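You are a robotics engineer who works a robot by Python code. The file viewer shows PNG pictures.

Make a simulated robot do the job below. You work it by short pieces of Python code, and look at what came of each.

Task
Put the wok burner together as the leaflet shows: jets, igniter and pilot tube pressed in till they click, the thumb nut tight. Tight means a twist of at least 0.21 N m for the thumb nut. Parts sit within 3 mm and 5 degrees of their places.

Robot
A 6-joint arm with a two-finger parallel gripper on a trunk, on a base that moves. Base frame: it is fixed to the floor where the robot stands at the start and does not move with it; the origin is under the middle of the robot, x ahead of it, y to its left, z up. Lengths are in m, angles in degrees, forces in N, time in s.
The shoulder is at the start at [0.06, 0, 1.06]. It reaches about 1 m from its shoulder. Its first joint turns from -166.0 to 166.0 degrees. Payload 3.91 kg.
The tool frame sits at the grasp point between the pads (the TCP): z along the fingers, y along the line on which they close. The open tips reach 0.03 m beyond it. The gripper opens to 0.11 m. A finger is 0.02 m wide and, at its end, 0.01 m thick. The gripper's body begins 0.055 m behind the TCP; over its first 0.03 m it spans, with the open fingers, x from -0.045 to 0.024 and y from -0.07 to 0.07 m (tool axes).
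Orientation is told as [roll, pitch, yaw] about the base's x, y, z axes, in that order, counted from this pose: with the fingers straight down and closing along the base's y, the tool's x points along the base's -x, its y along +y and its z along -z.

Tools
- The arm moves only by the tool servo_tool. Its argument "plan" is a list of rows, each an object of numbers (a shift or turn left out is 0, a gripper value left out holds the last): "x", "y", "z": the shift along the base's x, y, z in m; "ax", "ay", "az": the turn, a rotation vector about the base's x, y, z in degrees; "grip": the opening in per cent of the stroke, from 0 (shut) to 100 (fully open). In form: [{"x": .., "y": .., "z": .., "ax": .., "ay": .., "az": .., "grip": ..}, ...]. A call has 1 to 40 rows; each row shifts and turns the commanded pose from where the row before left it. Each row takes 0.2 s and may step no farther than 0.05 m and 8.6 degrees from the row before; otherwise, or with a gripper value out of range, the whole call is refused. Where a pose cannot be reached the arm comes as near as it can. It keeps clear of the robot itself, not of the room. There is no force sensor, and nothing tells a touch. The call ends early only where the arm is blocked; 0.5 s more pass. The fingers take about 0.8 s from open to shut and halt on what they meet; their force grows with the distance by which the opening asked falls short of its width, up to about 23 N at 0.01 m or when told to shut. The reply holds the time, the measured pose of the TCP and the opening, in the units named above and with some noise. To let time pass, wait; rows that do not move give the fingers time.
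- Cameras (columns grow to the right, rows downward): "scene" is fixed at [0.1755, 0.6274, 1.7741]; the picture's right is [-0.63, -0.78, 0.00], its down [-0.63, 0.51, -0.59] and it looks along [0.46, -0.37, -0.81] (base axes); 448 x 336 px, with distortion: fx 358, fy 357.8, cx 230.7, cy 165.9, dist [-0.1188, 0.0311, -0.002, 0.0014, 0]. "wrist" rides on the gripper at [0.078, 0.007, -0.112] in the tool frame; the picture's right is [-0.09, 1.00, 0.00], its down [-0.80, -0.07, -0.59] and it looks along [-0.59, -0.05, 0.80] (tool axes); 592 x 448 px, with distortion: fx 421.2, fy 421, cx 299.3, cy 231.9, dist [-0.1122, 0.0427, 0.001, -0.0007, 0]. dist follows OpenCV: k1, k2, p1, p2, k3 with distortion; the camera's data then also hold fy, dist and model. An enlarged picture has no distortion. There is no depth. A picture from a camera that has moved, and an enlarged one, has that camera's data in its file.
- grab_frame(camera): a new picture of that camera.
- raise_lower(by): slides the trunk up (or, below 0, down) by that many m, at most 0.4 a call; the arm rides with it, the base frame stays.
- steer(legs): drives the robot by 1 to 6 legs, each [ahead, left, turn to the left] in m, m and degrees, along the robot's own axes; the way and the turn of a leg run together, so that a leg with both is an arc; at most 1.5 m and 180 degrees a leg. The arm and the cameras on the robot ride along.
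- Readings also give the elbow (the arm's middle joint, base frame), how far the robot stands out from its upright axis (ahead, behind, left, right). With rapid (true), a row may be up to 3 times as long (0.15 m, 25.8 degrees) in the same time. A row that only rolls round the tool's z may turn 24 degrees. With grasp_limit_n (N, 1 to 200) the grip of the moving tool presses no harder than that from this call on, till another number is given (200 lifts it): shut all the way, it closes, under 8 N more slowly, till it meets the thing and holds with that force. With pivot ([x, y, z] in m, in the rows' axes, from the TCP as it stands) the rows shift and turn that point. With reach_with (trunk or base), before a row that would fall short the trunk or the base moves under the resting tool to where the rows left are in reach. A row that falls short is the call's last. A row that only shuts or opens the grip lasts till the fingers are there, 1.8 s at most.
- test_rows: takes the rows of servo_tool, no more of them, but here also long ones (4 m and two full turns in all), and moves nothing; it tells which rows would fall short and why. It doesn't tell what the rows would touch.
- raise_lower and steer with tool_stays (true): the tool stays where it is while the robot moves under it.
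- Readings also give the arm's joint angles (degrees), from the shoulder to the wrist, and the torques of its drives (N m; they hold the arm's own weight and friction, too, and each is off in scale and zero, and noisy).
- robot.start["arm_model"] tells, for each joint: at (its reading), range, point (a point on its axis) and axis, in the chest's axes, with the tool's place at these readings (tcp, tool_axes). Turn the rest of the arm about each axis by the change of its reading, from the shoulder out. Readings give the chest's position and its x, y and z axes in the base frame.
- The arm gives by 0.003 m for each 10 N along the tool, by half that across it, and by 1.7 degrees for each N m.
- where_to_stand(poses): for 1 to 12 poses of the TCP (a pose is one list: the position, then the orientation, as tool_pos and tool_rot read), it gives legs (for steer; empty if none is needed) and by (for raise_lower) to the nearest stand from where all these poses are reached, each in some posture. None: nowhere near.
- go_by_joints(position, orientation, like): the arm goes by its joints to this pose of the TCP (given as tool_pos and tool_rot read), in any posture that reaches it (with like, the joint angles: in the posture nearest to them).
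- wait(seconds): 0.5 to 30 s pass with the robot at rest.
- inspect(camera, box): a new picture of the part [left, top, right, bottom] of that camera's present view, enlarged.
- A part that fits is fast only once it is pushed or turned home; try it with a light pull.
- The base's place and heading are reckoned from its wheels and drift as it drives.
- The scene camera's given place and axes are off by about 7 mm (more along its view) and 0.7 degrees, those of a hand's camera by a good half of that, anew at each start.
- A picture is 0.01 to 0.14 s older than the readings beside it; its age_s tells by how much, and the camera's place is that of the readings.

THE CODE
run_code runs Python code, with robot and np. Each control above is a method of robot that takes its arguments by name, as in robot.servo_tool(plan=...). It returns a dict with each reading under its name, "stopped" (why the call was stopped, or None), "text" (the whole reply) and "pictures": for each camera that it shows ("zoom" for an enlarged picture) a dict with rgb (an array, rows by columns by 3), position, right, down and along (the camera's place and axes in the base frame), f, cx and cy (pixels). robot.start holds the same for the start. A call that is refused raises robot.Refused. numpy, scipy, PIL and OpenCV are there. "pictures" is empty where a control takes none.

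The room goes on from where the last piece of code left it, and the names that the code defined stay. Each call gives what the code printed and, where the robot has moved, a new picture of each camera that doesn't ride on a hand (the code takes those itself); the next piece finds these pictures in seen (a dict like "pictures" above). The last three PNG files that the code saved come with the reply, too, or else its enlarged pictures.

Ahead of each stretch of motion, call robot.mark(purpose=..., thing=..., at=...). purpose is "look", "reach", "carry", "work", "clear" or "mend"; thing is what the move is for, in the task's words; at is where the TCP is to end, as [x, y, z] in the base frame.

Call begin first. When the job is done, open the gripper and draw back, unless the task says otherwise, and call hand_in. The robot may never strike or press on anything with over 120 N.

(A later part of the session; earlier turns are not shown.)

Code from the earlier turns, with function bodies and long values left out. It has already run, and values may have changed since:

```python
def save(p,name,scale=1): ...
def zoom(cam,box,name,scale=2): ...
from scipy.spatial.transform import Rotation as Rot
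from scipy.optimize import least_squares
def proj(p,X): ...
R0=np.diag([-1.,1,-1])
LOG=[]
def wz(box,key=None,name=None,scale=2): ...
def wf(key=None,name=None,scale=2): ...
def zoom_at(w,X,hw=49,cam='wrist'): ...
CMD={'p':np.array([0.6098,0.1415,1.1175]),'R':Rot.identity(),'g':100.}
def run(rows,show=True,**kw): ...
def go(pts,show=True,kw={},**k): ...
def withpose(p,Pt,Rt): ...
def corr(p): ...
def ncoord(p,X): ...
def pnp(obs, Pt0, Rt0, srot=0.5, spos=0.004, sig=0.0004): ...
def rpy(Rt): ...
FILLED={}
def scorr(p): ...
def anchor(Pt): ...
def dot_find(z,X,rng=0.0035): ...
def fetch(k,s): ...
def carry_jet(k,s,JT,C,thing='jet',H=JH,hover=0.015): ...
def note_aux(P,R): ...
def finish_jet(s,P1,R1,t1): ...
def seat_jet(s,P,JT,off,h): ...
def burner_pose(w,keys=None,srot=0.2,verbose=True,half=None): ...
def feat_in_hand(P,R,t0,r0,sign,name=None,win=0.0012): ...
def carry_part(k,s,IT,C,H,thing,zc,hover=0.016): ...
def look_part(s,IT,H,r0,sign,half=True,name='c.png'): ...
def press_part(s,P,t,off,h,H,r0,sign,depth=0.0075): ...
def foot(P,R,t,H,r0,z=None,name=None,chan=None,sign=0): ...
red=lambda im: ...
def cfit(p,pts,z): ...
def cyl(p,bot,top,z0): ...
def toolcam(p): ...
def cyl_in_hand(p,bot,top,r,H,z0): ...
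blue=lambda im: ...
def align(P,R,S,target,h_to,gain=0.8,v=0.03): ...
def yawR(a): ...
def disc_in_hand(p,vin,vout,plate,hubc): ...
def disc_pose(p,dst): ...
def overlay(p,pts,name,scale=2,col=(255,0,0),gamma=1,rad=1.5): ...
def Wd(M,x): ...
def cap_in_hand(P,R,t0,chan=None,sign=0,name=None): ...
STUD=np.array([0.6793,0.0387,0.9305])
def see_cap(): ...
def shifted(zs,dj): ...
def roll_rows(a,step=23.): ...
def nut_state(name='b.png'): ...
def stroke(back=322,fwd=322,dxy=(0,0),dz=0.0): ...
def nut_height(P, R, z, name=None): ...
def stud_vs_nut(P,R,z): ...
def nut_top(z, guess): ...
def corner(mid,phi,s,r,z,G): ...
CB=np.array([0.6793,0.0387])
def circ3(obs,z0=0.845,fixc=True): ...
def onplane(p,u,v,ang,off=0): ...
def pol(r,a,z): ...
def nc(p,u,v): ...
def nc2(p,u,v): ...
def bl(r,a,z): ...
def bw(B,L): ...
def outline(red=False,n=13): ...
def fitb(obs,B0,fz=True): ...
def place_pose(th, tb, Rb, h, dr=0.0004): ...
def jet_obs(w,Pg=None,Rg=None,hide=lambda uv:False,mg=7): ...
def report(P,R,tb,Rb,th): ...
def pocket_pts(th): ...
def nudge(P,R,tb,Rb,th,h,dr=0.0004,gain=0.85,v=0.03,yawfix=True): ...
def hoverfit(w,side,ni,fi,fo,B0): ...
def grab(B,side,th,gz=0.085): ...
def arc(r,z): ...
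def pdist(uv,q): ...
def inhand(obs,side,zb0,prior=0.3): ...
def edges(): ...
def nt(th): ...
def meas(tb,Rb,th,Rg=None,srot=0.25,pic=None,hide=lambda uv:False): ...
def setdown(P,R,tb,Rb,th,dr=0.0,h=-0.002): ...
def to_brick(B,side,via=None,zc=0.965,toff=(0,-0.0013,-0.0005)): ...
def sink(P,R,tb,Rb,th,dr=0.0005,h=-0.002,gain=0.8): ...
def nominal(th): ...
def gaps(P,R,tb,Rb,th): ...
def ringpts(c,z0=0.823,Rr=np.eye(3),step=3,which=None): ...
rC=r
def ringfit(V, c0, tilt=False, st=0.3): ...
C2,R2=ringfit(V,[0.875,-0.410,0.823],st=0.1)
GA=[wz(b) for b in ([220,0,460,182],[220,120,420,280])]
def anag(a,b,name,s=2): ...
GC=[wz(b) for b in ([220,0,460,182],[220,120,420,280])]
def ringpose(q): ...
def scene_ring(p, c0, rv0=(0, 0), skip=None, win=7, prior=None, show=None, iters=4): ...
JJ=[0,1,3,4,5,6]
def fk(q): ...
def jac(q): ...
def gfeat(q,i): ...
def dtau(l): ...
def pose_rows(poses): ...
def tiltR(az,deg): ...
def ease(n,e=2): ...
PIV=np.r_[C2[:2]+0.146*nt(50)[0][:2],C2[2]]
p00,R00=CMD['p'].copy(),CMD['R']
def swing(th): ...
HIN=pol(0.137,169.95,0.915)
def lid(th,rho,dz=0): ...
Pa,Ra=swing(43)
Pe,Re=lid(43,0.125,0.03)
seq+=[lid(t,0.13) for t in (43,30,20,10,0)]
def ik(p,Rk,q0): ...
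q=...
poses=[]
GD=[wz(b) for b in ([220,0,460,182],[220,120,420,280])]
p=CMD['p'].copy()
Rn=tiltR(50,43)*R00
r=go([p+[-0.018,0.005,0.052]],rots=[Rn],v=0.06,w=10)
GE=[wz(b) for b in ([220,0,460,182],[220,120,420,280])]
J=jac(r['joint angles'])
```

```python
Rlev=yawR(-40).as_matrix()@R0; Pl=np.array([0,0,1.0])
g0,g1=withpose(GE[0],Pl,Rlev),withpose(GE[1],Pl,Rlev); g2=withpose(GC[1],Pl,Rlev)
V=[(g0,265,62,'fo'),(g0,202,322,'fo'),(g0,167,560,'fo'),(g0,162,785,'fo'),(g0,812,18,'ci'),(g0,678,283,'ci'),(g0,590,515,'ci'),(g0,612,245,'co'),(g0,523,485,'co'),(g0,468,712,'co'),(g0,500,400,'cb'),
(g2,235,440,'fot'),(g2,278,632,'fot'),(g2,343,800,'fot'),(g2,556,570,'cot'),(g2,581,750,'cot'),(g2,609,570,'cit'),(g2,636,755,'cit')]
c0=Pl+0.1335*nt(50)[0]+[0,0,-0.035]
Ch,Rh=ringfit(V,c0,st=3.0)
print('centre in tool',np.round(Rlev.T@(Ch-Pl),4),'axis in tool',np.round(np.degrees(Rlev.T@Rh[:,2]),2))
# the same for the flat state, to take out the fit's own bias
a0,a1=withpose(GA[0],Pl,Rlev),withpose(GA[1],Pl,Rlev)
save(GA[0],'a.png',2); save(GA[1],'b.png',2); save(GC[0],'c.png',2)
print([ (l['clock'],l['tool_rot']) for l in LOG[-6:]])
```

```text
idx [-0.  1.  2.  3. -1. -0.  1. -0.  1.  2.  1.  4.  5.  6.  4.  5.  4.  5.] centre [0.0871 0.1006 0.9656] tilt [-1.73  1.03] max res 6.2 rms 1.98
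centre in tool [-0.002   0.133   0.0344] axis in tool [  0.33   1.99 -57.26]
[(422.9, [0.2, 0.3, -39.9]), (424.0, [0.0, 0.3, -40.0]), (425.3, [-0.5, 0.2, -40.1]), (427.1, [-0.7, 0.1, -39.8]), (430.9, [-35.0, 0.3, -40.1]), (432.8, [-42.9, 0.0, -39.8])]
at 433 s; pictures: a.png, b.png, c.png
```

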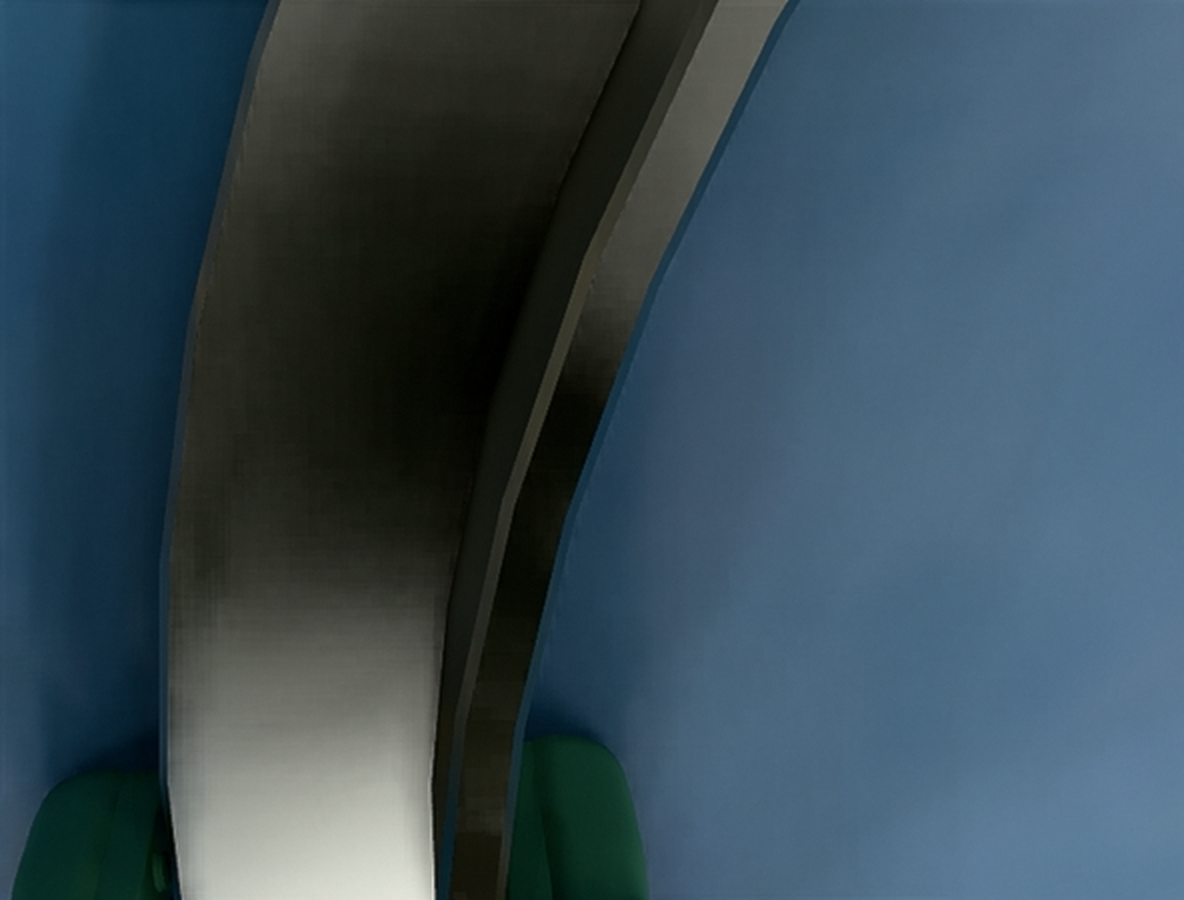

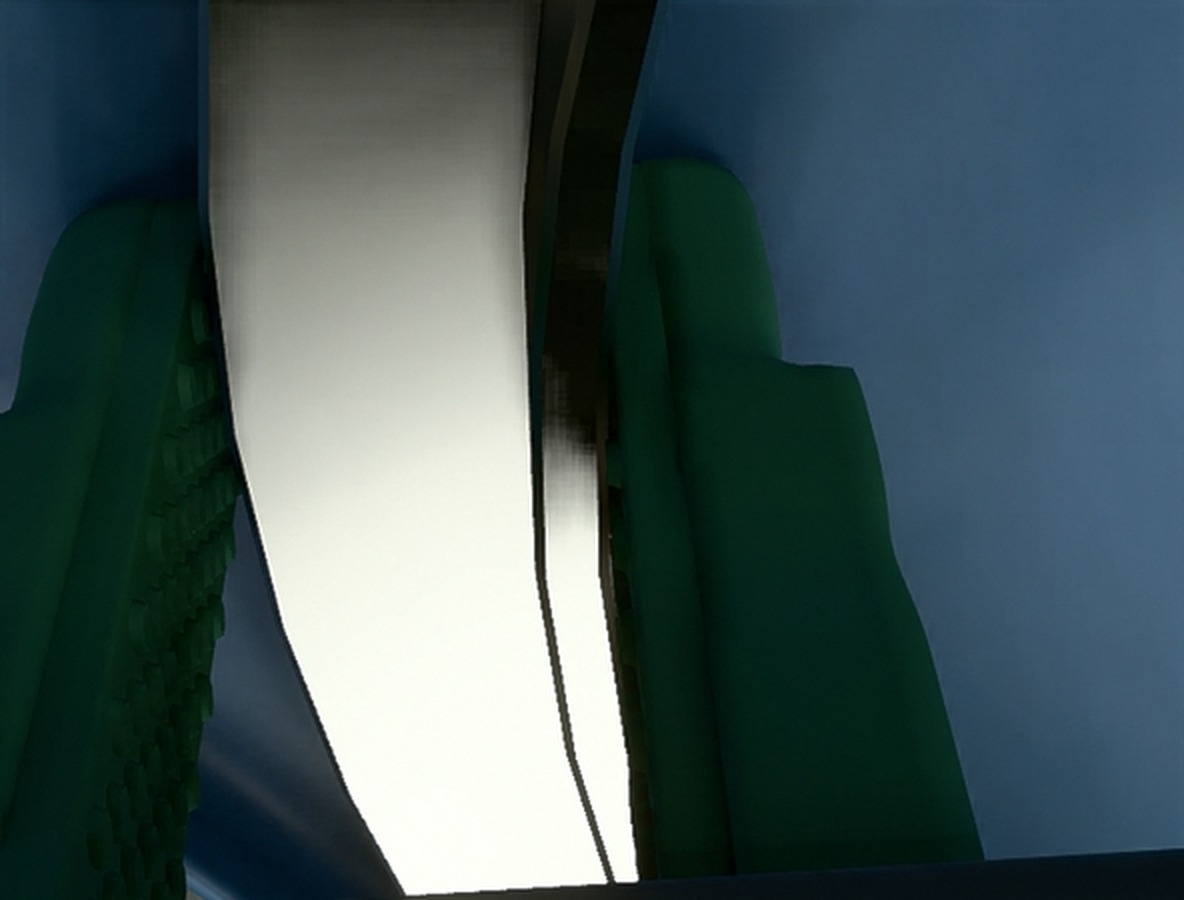

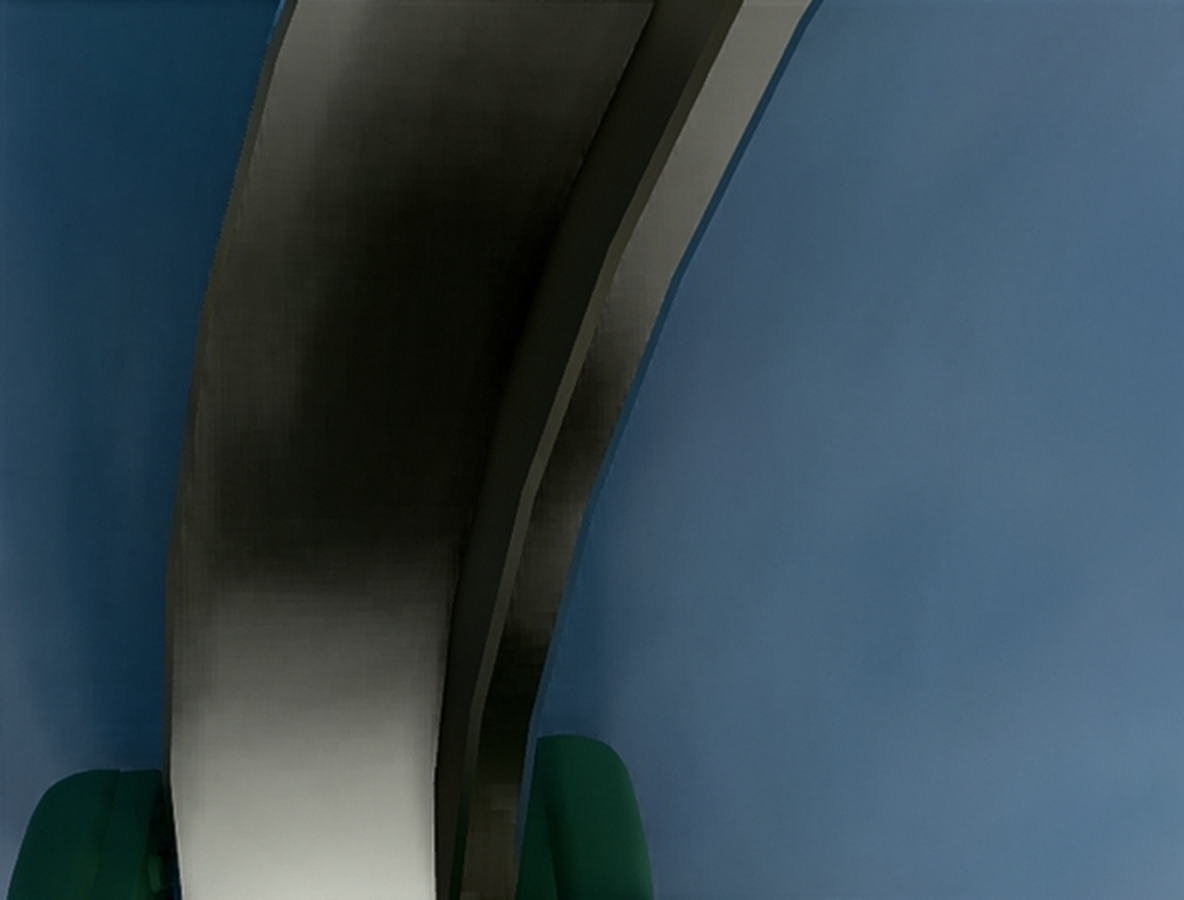

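```python
cH=yawR(40).apply(Ch-Pl); RH=yawR(40)*Rot.from_rotvec(np.radians(1.9*nt(50)[1]-0.7*nt(50)[0]))*yawR(50)
def ring_of(P,Rk): return P+Rk.apply(cH),Rk*RH
def tool_of(c,Rr): Rk=Rr*RH.inv(); return c-Rk.apply(cH),Rk
AZ=169.95
def lid_ring(th,rho,dz=0,lat=0):
    Rr=tiltR(AZ,th)*yawR(AZ); return HIN+[0,0,dz]+lat*nt(AZ)[1]-Rr.apply([rho,0,0.008]),Rr
a=np.radians(np.arange(0,360,3.)); RP=np.concatenate([np.stack([r_*np.cos(a),r_*np.sin(a),0*a+z_],1) for r_,z_ in ((0.146,0),(0.142,0),(0.146,0.012),(0.121,0.008),(0.1235,0.031))])
GPts=np.array([[x,y,z] for x in (-0.11,-0.045,0.045) for y in (-0.075,0.075) for z in (0.055,0.13,0.26)])
LF=np.array([[0.879+0.162*t,y,0.821+0.251*t] for t in np.linspace(0,1,30) for y in np.linspace(-0.22,0.205,44)])
from scipy.spatial import cKDTree
LT=cKDTree(LF)
def clear(P,Rk):
    c,Rr=ring_of(P,Rk); X=c+Rr.apply(RP); Gp=P+Rk.apply(GPts)
    rr=np.linalg.norm(X[:,:2]-CB,axis=1); dB=np.hypot(np.maximum(np.maximum(rr-0.139,0.107-rr),0),np.maximum(X[:,2]-0.915,0)).min()
    dN=np.hypot(np.maximum(rr-0.03,0),np.maximum(X[:,2]-0.932,0)).min()
    return np.round(np.array([LT.query(X)[0].min(),LT.query(Gp)[0].min(),dB,dN,X[:,2].min()-0.823])*1e3)
Pe,Re=tool_of(*lid_ring(42,0.125,0.022)); print(Pe,Re.as_euler('xyz',degrees=True))
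P0_,R0_=CMD['p'].copy(),CMD['R']; dR=(yawR(-119.95)*Re*R0_.inv()).as_rotvec()
poses=[]; N=30
for fr in ease(N,3):
    Rk=yawR(119.95*fr)*Rot.from_rotvec(dR*fr)*R0_
    up=(Pe[2]+0.012-P0_[2])*(1-(1-min(1,fr/0.45))**2)-0.012*max(0,(fr-0.8)/0.2)**2
    p=P0_+(Pe-P0_)*fr+[-0.03*np.sin(np.pi*fr),0,0]; p[2]=P0_[2]+up
    poses.append((p,Rk))
for p,Rk in poses[::3]+[poses[-1]]: print(np.round(p,3),clear(p,Rk))
rows=pose_rows(poses); print(max(np.linalg.norm([w_['x'],w_['y'],w_['z']]) for w_ in rows),max(np.linalg.norm([w_['ax'],w_['ay'],w_['az']]) for w_ in rows),robot.test_rows(plan=rows)['text'])
assert min(clear(p,Rk)[:4].min() for p,Rk in poses)>=12
r=run(rows); print(r['joint angles'])
GF=[wz(b) for b in ([220,0,460,182],[220,120,420,280])]
w=wf('sw3','a.png',2); anag(GE[1],GF[1],'b.png')
SF=scorr(zoom('scene',[204,60,364,180],'c.png',2))
```

```text
[0.7192 0.03   1.1267] [-40.1021   0.5279  79.4903]
[ 0.819 -0.448  1.072] [ 59. 164. 190. 299.  30.]
[ 0.802 -0.406  1.095] [ 33. 168. 140. 249.  54.]
[ 0.782 -0.353  1.118] [ 27. 188.  80. 188.  78.]
[ 0.763 -0.299  1.132] [ 65. 220.  26. 130.  93.]
[ 0.748 -0.246  1.139] [106. 255.   8.  73. 100.]
[ 0.736 -0.193  1.139] [143. 285.  15.  17. 102.]
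[ 0.728 -0.139  1.139] [180. 308.  14.   0. 103.]
[ 0.723 -0.086  1.139] [214. 315.  12.  28. 104.]
[ 0.72  -0.032  1.137] [243. 321.  11.  71. 103.]
[0.719 0.018 1.129] [260. 323.   7. 101.  97.]
[0.719 0.03  1.127] [262. 324.   7. 104.  94.]
0.02139482973025814 4.426420143543124 every row is in reach
Traceback (most recent call last):
  File "code187", line 28, in <module>
    assert min(clear(p,Rk)[:4].min() for p,Rk in poses)>=12
           ^^^^^^^^^^^^^^^^^^^^^^^^^^^^^^^^^^^^^^^^^^^^^^^^
AssertionError
at 433 s; pictures: scene
```

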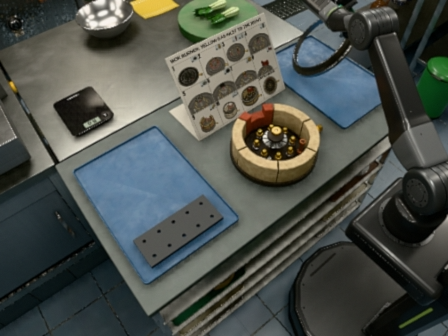

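```python
Pe,Re=tool_of(*lid_ring(42,0.125,0.028)); dR=(yawR(-119.95)*Re*R0_.inv()).as_rotvec()
poses=[]; N=30
for fr in ease(N,3):
    Rk=yawR(119.95*fr)*Rot.from_rotvec(dR*fr)*R0_
    up=(Pe[2]+0.036-P0_[2])*(1-(1-min(1,fr/0.48))**2)-0.036*max(0,(fr-0.7)/0.3)**2
    p=P0_+(Pe-P0_)*fr+[-0.04*np.sin(np.pi*fr**0.8),0,0]; p[2]=P0_[2]+up
    poses.append((p,Rk))
for p,Rk in poses[::3]+[poses[-1]]: print(np.round(p,3),clear(p,Rk))
rows=pose_rows(poses); t=robot.test_rows(plan=rows)['text']; print(t)
assert min(clear(p,Rk)[:4].min() for p,Rk in poses)>=12 and t.startswith('every')
r=run(rows); print(r['joint angles'])
GF=[wz(b) for b in ([220,0,460,182],[220,120,420,280])]
w=wf('sw3','a.png',2); anag(GE[1],GF[1],'b.png')
SF=scorr(zoom('scene',[204,60,364,180],'c.png',2))
```

```text
[ 0.818 -0.448  1.072] [ 59. 164. 190. 298.  30.]
[ 0.793 -0.406  1.104] [ 40. 179. 138. 246.  63.]
[ 0.769 -0.353  1.136] [ 47. 208.  81. 185.  96.]
[ 0.751 -0.299  1.157] [ 89. 244.  39. 129. 118.]
[ 0.737 -0.246  1.167] [130. 280.  37.  76. 129.]
[ 0.728 -0.193  1.169] [166. 308.  43.  34. 132.]
[ 0.723 -0.139  1.169] [200. 328.  43.  28. 133.]
[ 0.72  -0.086  1.167] [232. 332.  40.  48. 132.]
[ 0.719 -0.032  1.157] [255. 332.  31.  82. 123.]
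[0.719 0.018 1.138] [265. 328.  15. 102. 105.]
[0.719 0.03  1.133] [266. 327.  11. 105. 100.]
every row is in reach
Traceback (most recent call last):
  File "code188", line 11, in <module>
    assert min(clear(p,Rk)[:4].min() for p,Rk in poses)>=12 and t.startswith('every')
           ^^^^^^^^^^^^^^^^^^^^^^^^^^^^^^^^^^^^^^^^^^^^^^^^^^^^^^^^^^^^^^^^^^^^^^^^^^
AssertionError
at 433 s; pictures: scene
```

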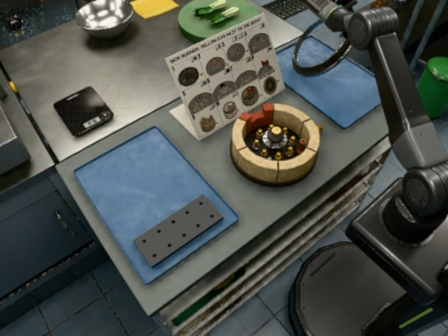

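```python
poses=[(p+[0,0,0.004*k/(N-1)],Rk) for k,(p,Rk) in enumerate(poses)]
rows=pose_rows(poses); t=robot.test_rows(plan=rows)['text']; print(t,min(clear(p,Rk)[:4].min() for p,Rk in poses))
assert min(clear(p,Rk)[:4].min() for p,Rk in poses)>=12 and t.startswith('every')
r=run(rows); print(r['joint angles'],CMD['R'].as_euler('xyz',degrees=True))
GF=[wz(b) for b in ([220,0,460,182],[220,120,420,280])]
w=wf('sw3','a.png',2); anag(GE[1],GF[1],'b.png')
SF=scorr(zoom('scene',[204,60,364,180],'c.png',2))
```

```text
every row is in reach 15.0
t 439.3 cmd [0.7192 0.03   1.1367] dev mm [ 5.7 -1.3  2.3] rot [-40.3, 0.4, 79.7] open 0.0256 tq [0.16, -15.44, 0.62, -11.23, -1.57, -0.34, 0.25] chest z 1.0604 stop None
[-22.9, 16.9, 0.0, 104.3, -44.1, 31.5, -23.7] [-40.1021   0.5279  79.4903]
at 439 s; pictures: scene, a.png, b.png, c.png
```

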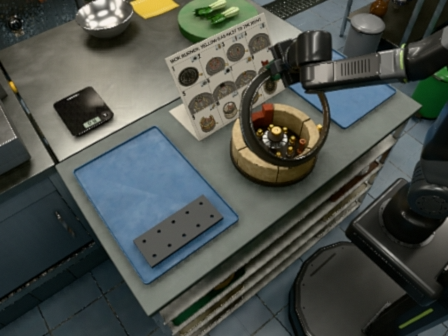

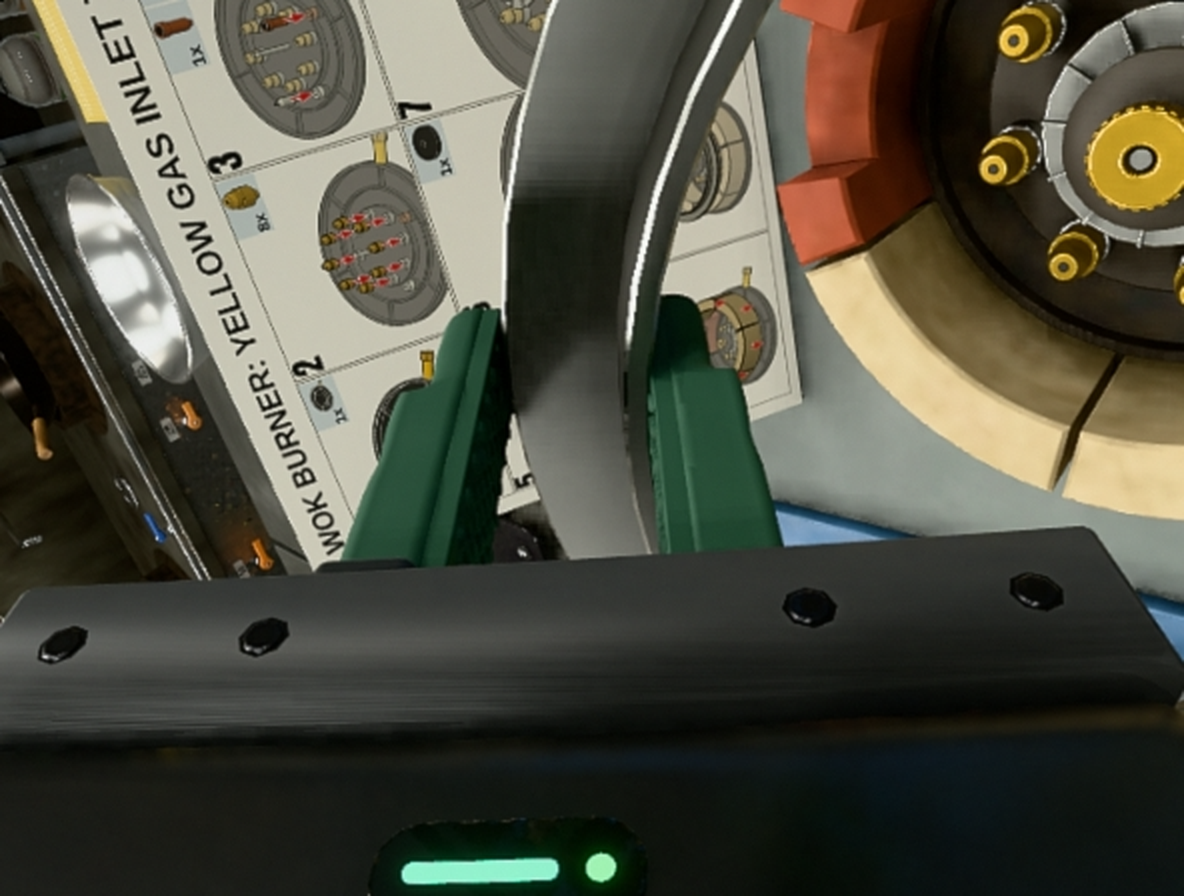

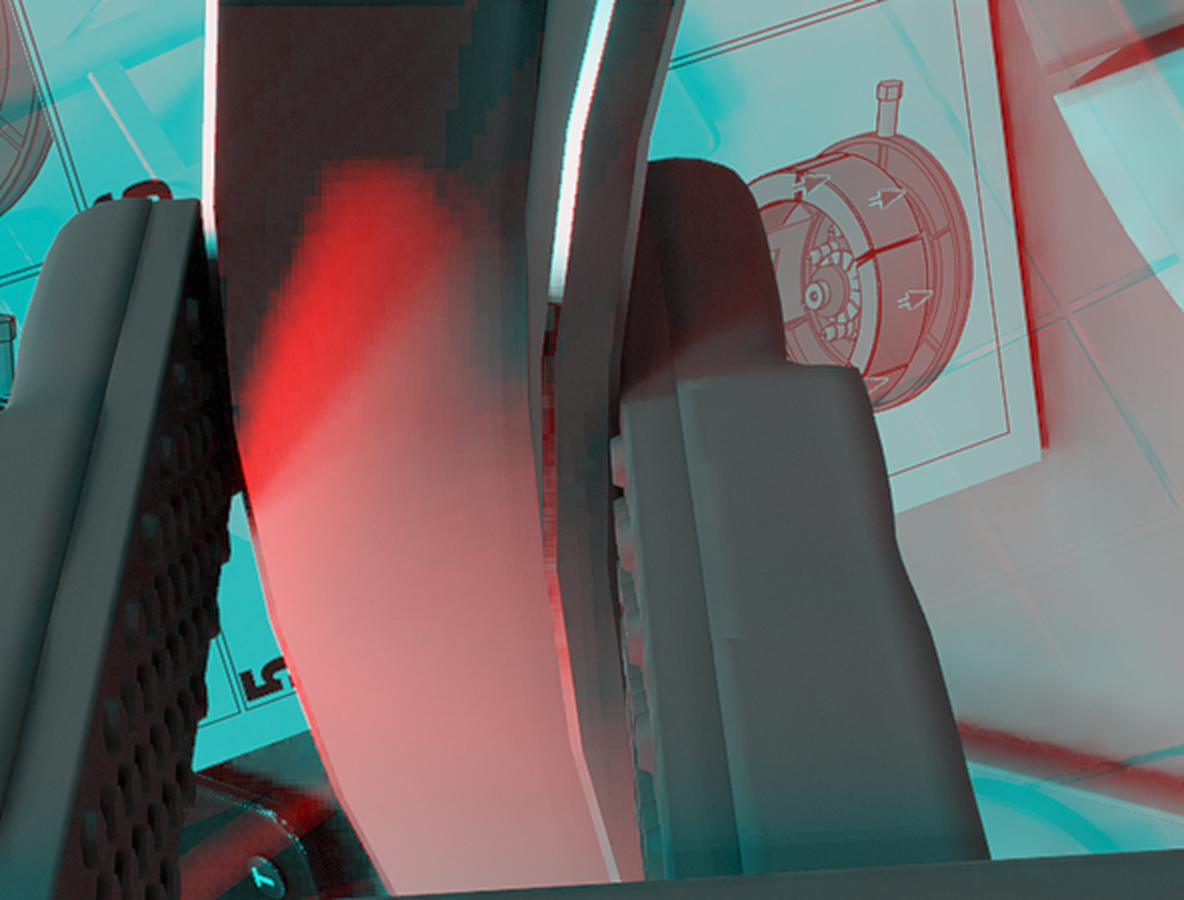

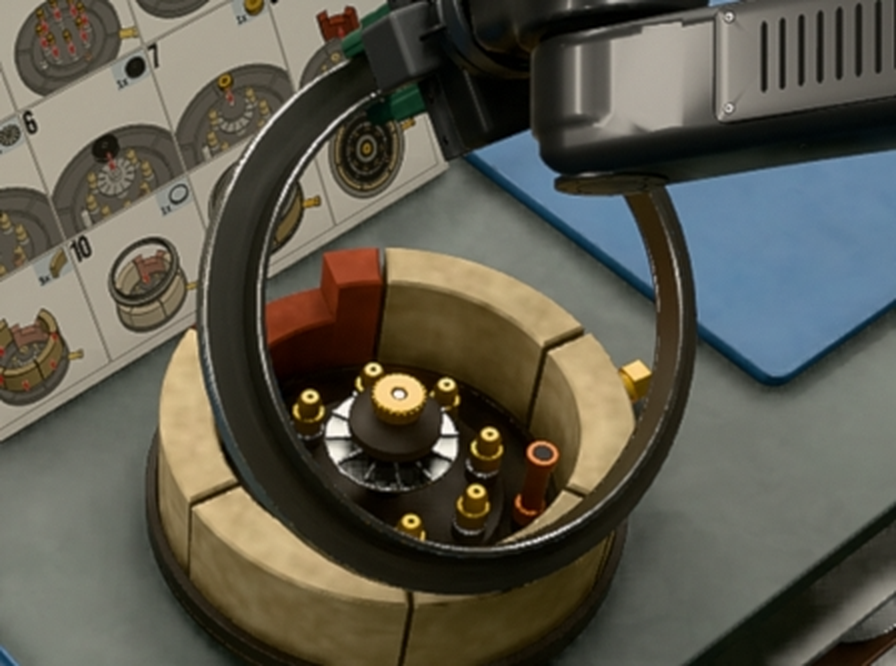

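```python
def jets_wide(w,Pg,Rg,keys='abcdefgh',hide=lambda uv:False):
    wc=withpose(w,Pg,Rg); obs=[]; used=[]
    for k in keys:
        X=FILLED[k]; uv=proj(wc,X)[0]
        if not(5<uv[0]<587 and 5<uv[1]<280-uv[0]*0.045) or hide(uv): continue
        z=withpose(zoom_at(wc,X),Pg,Rg)
        for rng in (0.0035,0.006):
            try: C,ok=dot_find(z,X,rng)
            except Exception: ok=False
            if ok: break
        if ok: obs.append((X,ncoord(z,C))); used.append((k,np.round((C-X)[:2]*1e3,1).tolist()))
    print(used); return obs
wc=corr(w); Pg,Rg=wc['Pt']-[0.002,-0.0015,0],wc['Rt']; print(Pg,rpy(Rg))
obs=jets_wide(w,Pg,Rg)
zn=withpose(zoom_at(withpose(w,Pg,Rg),STUD),Pg,Rg); save(zn,'b.png',2)
P,R,res=pnp(obs,Pg,Rg,srot=0.2,spos=0.003); print(np.round((P-CMD['p'])*1e3,2),np.round(rpy(R),2),np.round(res*1e3,1))
overlay(withpose(w,P,R),np.concatenate([nominal(t) for t in (-10.05,49.95,109.95)]+[[STUD]]),'a.png',2,col=(0,255,0))
Rk=Rot.from_matrix(R@R0.T); c,Rr=ring_of(P,Rk)
SZ=[scorr(robot.inspect(camera='scene',box=b)['pictures']['zoom']) for b in ([232,62,336,140],[232,100,336,178])]
overlay(shifted(SZ[1],[1.0,-0.4]),np.r_[c+Rr.apply(ringpts([0,0],0,which=['cti','fto','sbo'])),nominal(109.95),nominal(169.95)],'c.png',2,col=(0,255,0),gamma=0.6,rad=1)
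```

```text
[0.7217 0.0297 1.14  ] [-40.3184   0.4864  79.7723]
[('f', [1.8, -0.4]), ('g', [1.7, -0.1]), ('h', [1.3, 0.0])]
[1.61 0.2  1.08] [-40.28   0.45  79.57] [ 0.1  0.   0.  -0.1 -0.1  0. ]
at 439 s; pictures: b.png, a.png, c.png
```

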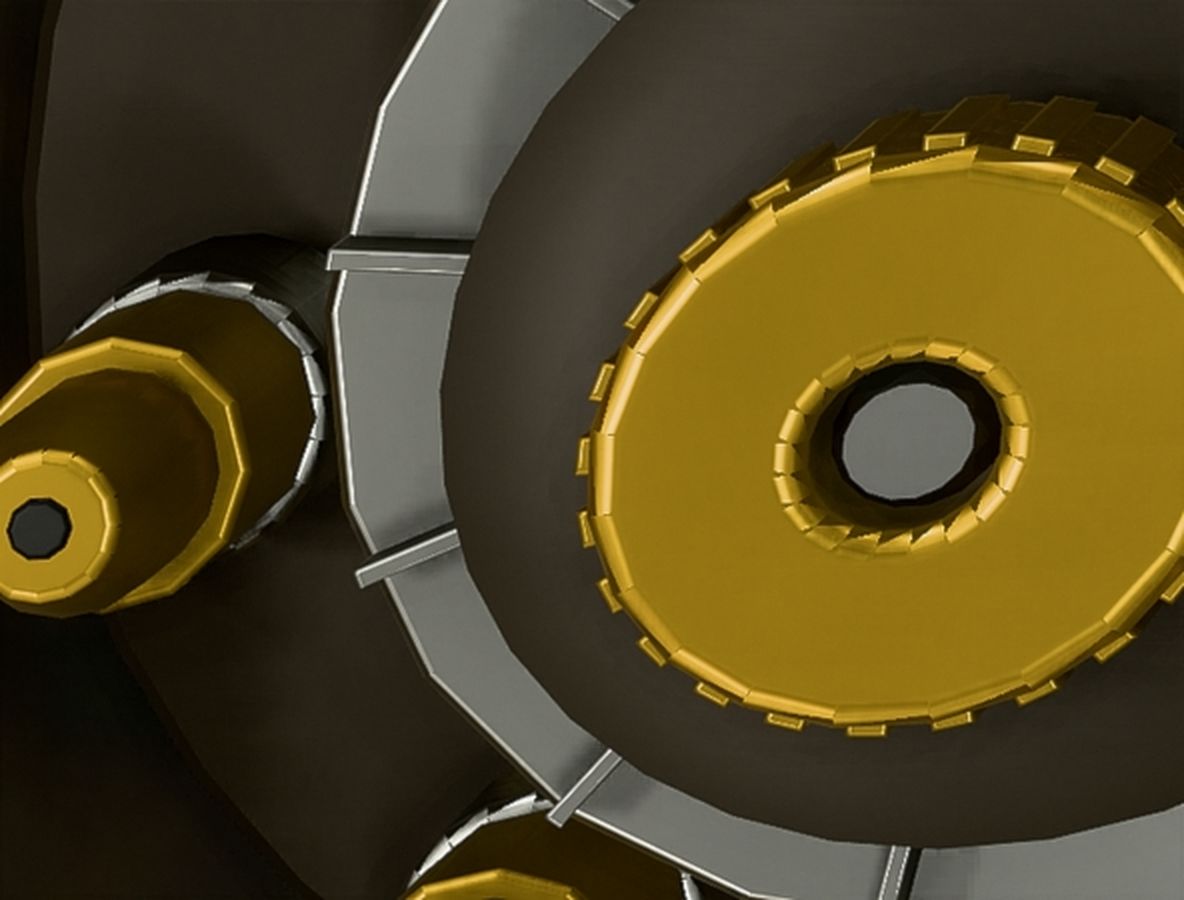

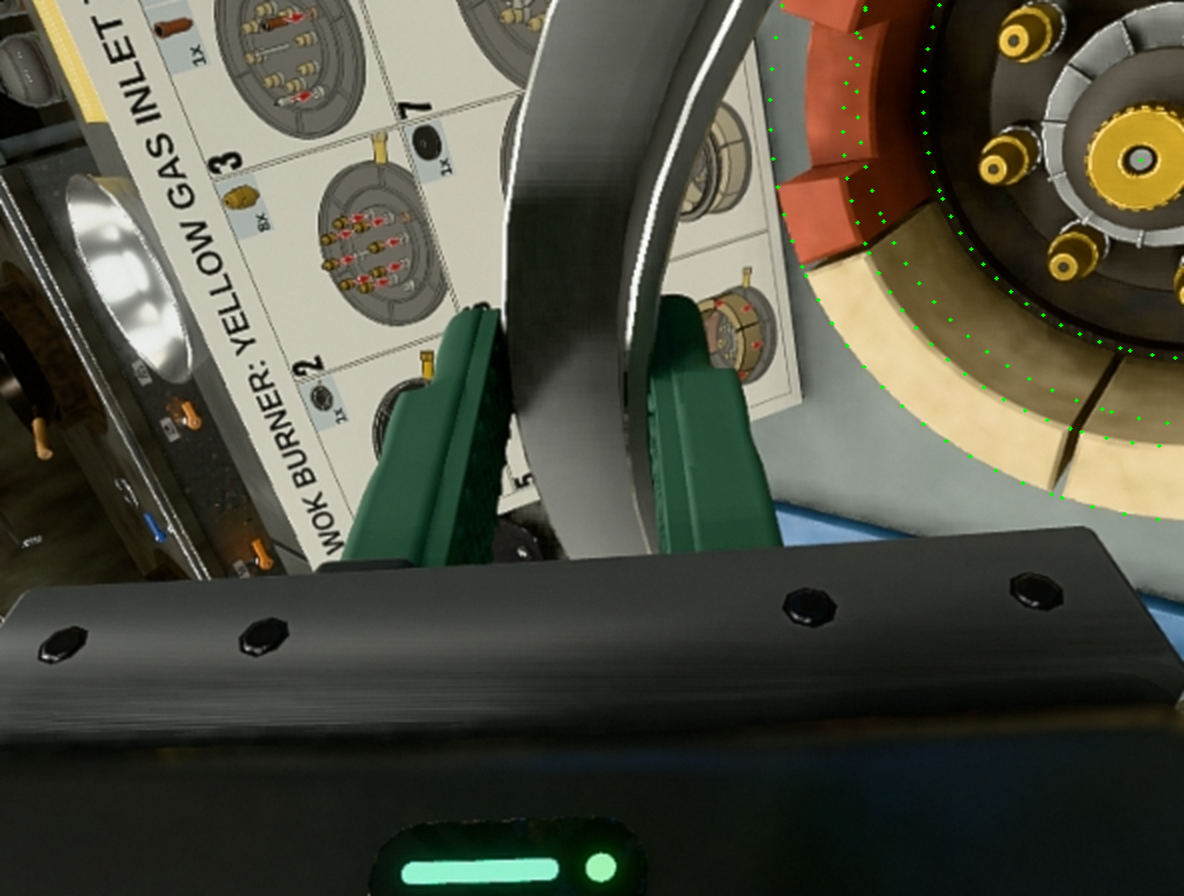

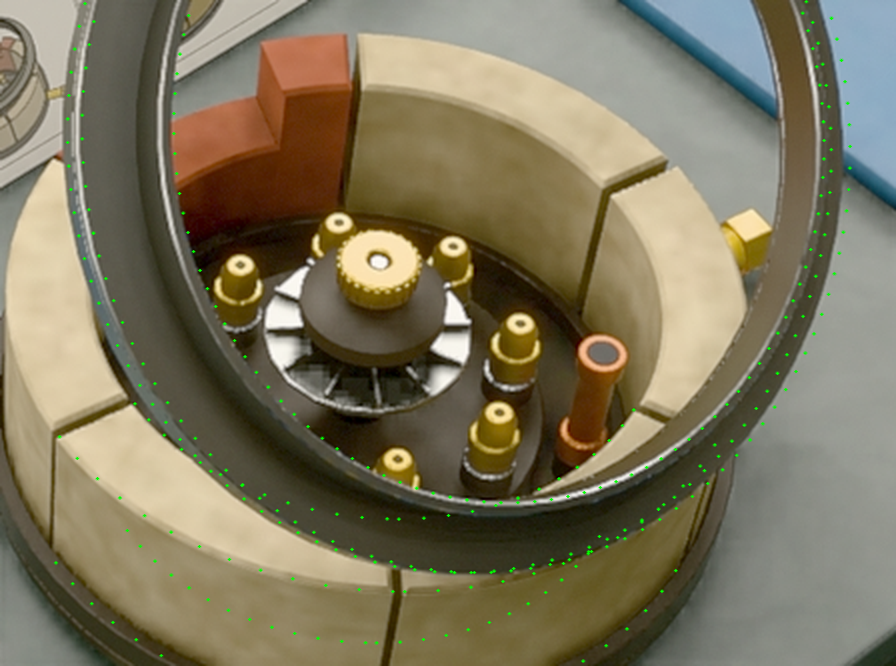

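```python
anchor(P); CMD['R']=Rk
def ring_state(c,Rr):
    M=(Rr*yawR(AZ).inv()); ax=M.apply([0,0,1]); n_,t_=nt(AZ)
    L=Rr.inv().apply(HIN-c)
    print('tilt %.2f roll %.2f | hinge in ring frame mm'%(np.degrees(np.arcsin(ax@n_)),np.degrees(np.arcsin(ax@t_))),np.round(L*1e3,1),'| centre off mm (toward near, ccw)',np.round(np.array([(c[:2]-CB)@n_[:2],(c[:2]-CB)@t_[:2]])*1e3,1),'z',round(c[2],4))
ring_state(c,Rr)
def lid_path(way,n,e=2):
    # blend from the present commanded pose into the hinge path
    way=np.array(way,float); p0,Rq=tool_of(*lid_ring(*way[0])); dp=CMD['p']-p0; dr=(CMD['R']*Rq.inv()).as_rotvec(); out=[]
    for fr in ease(n,e):
        x=[np.interp(fr,np.linspace(0,1,len(way)),way[:,j]) for j in range(way.shape[1])]
        p,Rk=tool_of(*lid_ring(*x)); g=max(0,1-fr*2); out.append((p+dp*g,Rot.from_rotvec(dr*g)*Rk))
    return out
poses=lid_path([[42,0.125,0.033],[37,0.126,0.016],[32,0.127,0.005]],8)
for p,Rk_ in poses: print(np.round(p,4),clear(p,Rk_))
r=run(pose_rows(poses))
def ring_meas(show=True,srot=0.2):
    w=wf(); wc=corr(w); Pg=CMD['p'].copy(); Rg=wc['Rt']
    obs=jets_wide(w,Pg,Rg)
    P,R,res=pnp(obs,Pg,Rg,srot=srot,spos=0.002); print('dev',np.round((P-Pg)*1e3,2),'rpy',np.round(rpy(R),2),'cmd',np.round(CMD['R'].as_euler('xyz',degrees=True),2),'res',np.round(np.abs(res).max()*1e3,2) if obs else None)
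    Rk=Rot.from_matrix(R@R0.T); c,Rr=ring_of(P,Rk); ring_state(c,Rr); return w,P,Rk,c,Rr
w,P,Rk,c,Rr=ring_meas()
GG=wz([220,120,420,280]); anag(GE[1],GG,'a.png')
SZ=[shifted(scorr(robot.inspect(camera='scene',box=b)['pictures']['zoom']),sh) for b,sh in (([220,74,340,164],[0.75,-0.33]),([262,126,330,177],[1.3,-0.57]))]
for z,nm in zip(SZ,('b.png','c.png')): overlay(z,c+Rr.apply(ringpts([0,0],0,which=['cti','fto','sbo'])),nm,2,col=(0,255,0),gamma=0.6,rad=1)
```

```text
tilt 42.18 roll 0.12 | hinge in ring frame mm [148.4   0.5 -14.7] | centre off mm (toward near, ccw) [36.9 -0.5] z 1.0255
[0.7221 0.0299 1.1351] [265. 326.  13. 103. 103.]
[0.7259 0.0291 1.127 ] [257. 316.  10. 103. 100.]
[0.7308 0.0281 1.1161] [248. 303.   7. 103.  95.]
[0.7356 0.0271 1.1051] [238. 291.   6. 103.  90.]
[0.7408 0.0261 1.0959] [229. 279.   6. 103.  86.]
[0.7458 0.0253 1.0865] [220. 267.   6. 102.  83.]
[0.7494 0.0246 1.0794] [213. 258.   6. 102.  81.]
[0.7506 0.0244 1.077 ] [211. 255.   6. 102.  80.]
t 441.9 cmd [0.7506 0.0244 1.077 ] dev mm [ 0.6 -2.8 -0.6] rot [-30.2, 0.7, 79.8] open 0.0256 tq [0.96, -20.05, 0.75, -11.57, -1.13, -0.19, -0.21] chest z 1.0603 stop None
[('a', [1.0, 1.9]), ('f', [1.6, 1.5]), ('g', [1.6, 1.8]), ('h', [1.3, 2.0])]
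dev [-0.99 -1.11 -1.92] rpy [-30.07   0.82  79.68] cmd [-30.1    0.6   79.59] res 0.09
tilt 31.97 roll -0.14 | hinge in ring frame mm [127.9  -2.2   4.8] | centre off mm (toward near, ccw) [25.9  1.8] z 0.9786
at 442 s; pictures: scene, a.png, b.png, c.png
```

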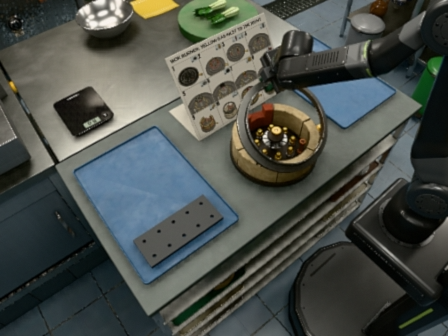

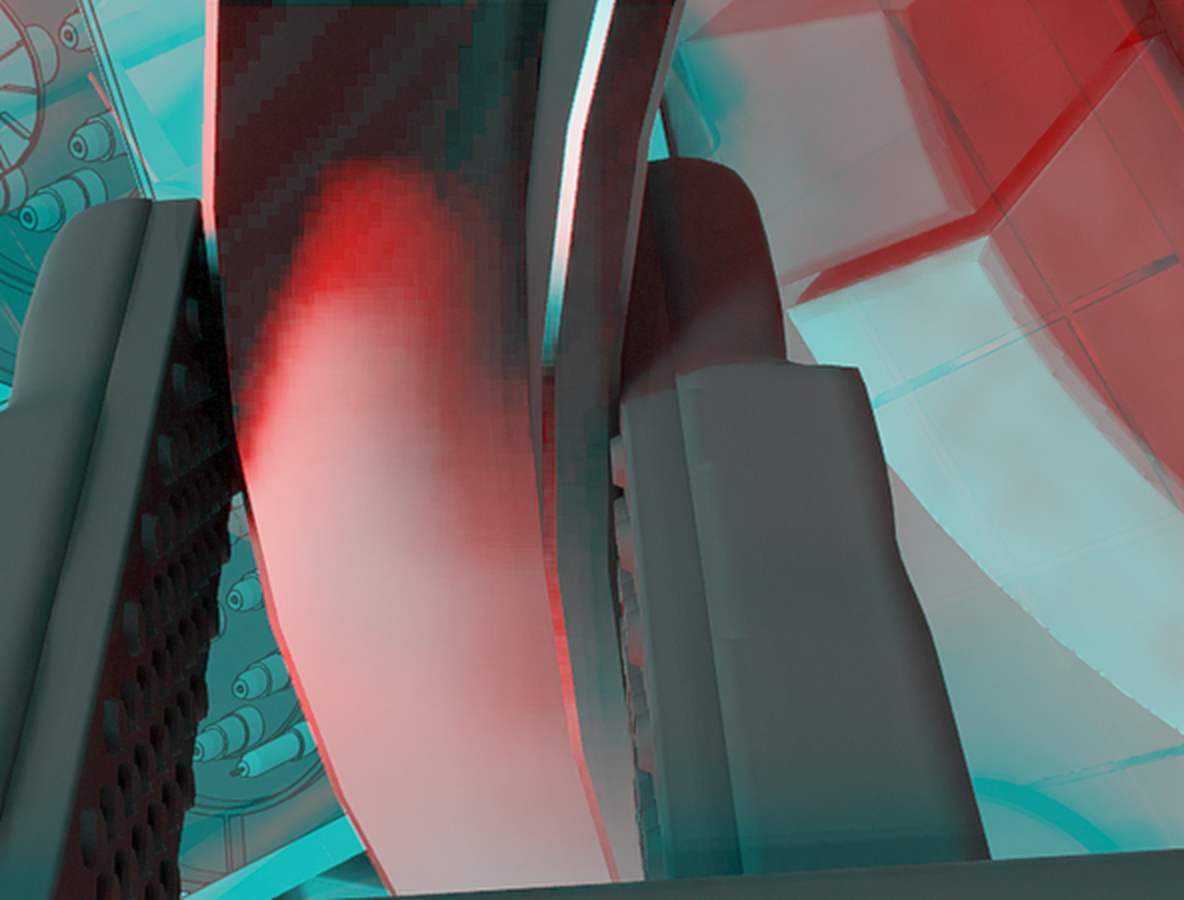

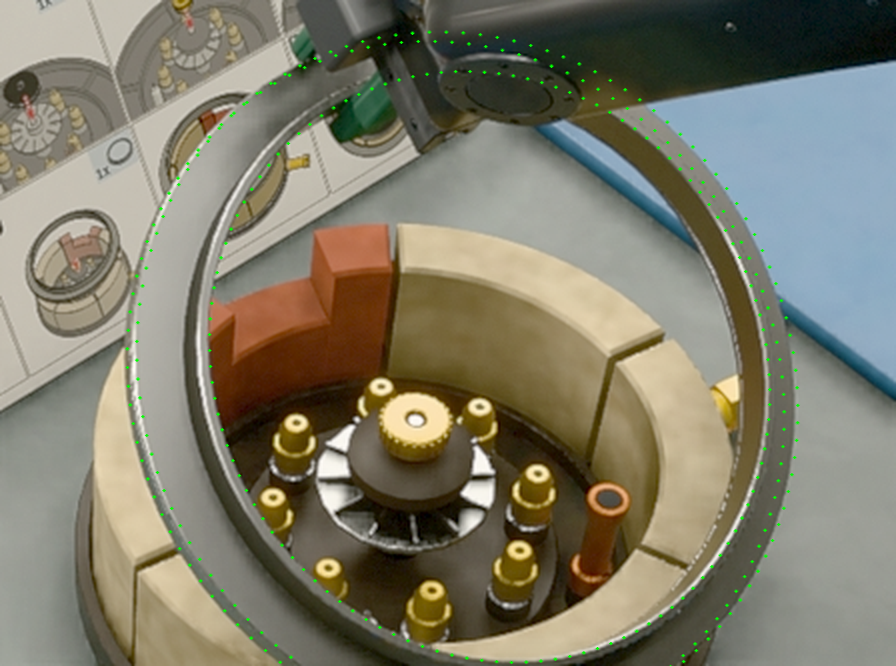

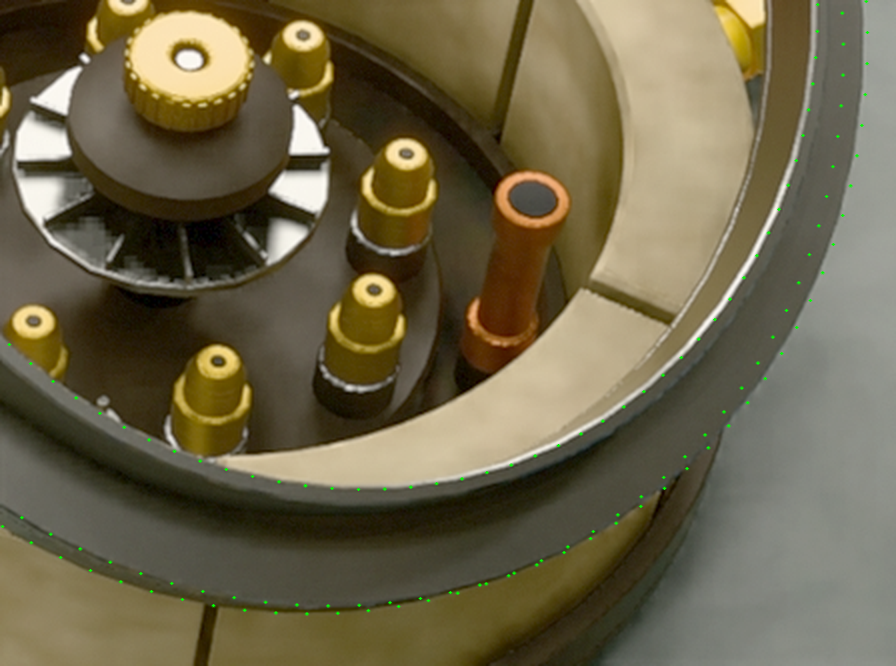

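```python
anchor(P); CMD['R']=Rk
poses=lid_path([[32,0.1262,0.003],[27,0.1285,-0.001],[22,0.130,-0.0018],[17,0.1315,-0.002],[11.5,0.133,-0.002],[6,0.1345,-0.002]],14)
t=robot.test_rows(plan=pose_rows(poses))['text']; print(t); assert t.startswith('every')
r=run(pose_rows(poses)); print(np.round(dtau(r),2))
w,P,Rk,c,Rr=ring_meas(); save(w,'a.png',2)
GH=wz([220,120,420,280]); 
SZ=[shifted(scorr(robot.inspect(camera='scene',box=b)['pictures']['zoom']),sh) for b,sh in (([220,84,340,174],[0.75,-0.33]),([262,126,330,177],[1.3,-0.57]))]
overlay(SZ[0],c+Rr.apply(ringpts([0,0],0,which=['cti','fto','sbo'])),'b.png',2,col=(0,255,0),gamma=0.6,rad=1); anag(GE[1],GH,'c.png')
```

```text
every row is in reach
t 445.0 cmd [0.8048 0.0148 0.963 ] dev mm [ 3.  -1.5 -0.1] rot [-4.0, 0.9, 79.9] open 0.0255 tq [0.86, -28.16, 0.66, -9.79, -0.95, 0.16, -0.13] chest z 1.0594 stop None
[ 0.1  -3.35 -1.44 -0.09  0.15 -0.  ]
[('a', [-0.6, 0.3]), ('f', [-0.6, 0.8]), ('g', [-0.7, 0.8]), ('h', [-0.7, 0.6])]
dev [ 0.81 -1.15 -0.03] rpy [-3.99  0.76 79.84] cmd [-4.1   0.7  79.89] res 0.26
tilt 5.89 roll -0.07 | hinge in ring frame mm [135.2  -0.8   9.6] | centre off mm (toward near, ccw) [1.5 0.9] z 0.9193
at 445 s; pictures: scene, a.png, b.png, c.png
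```

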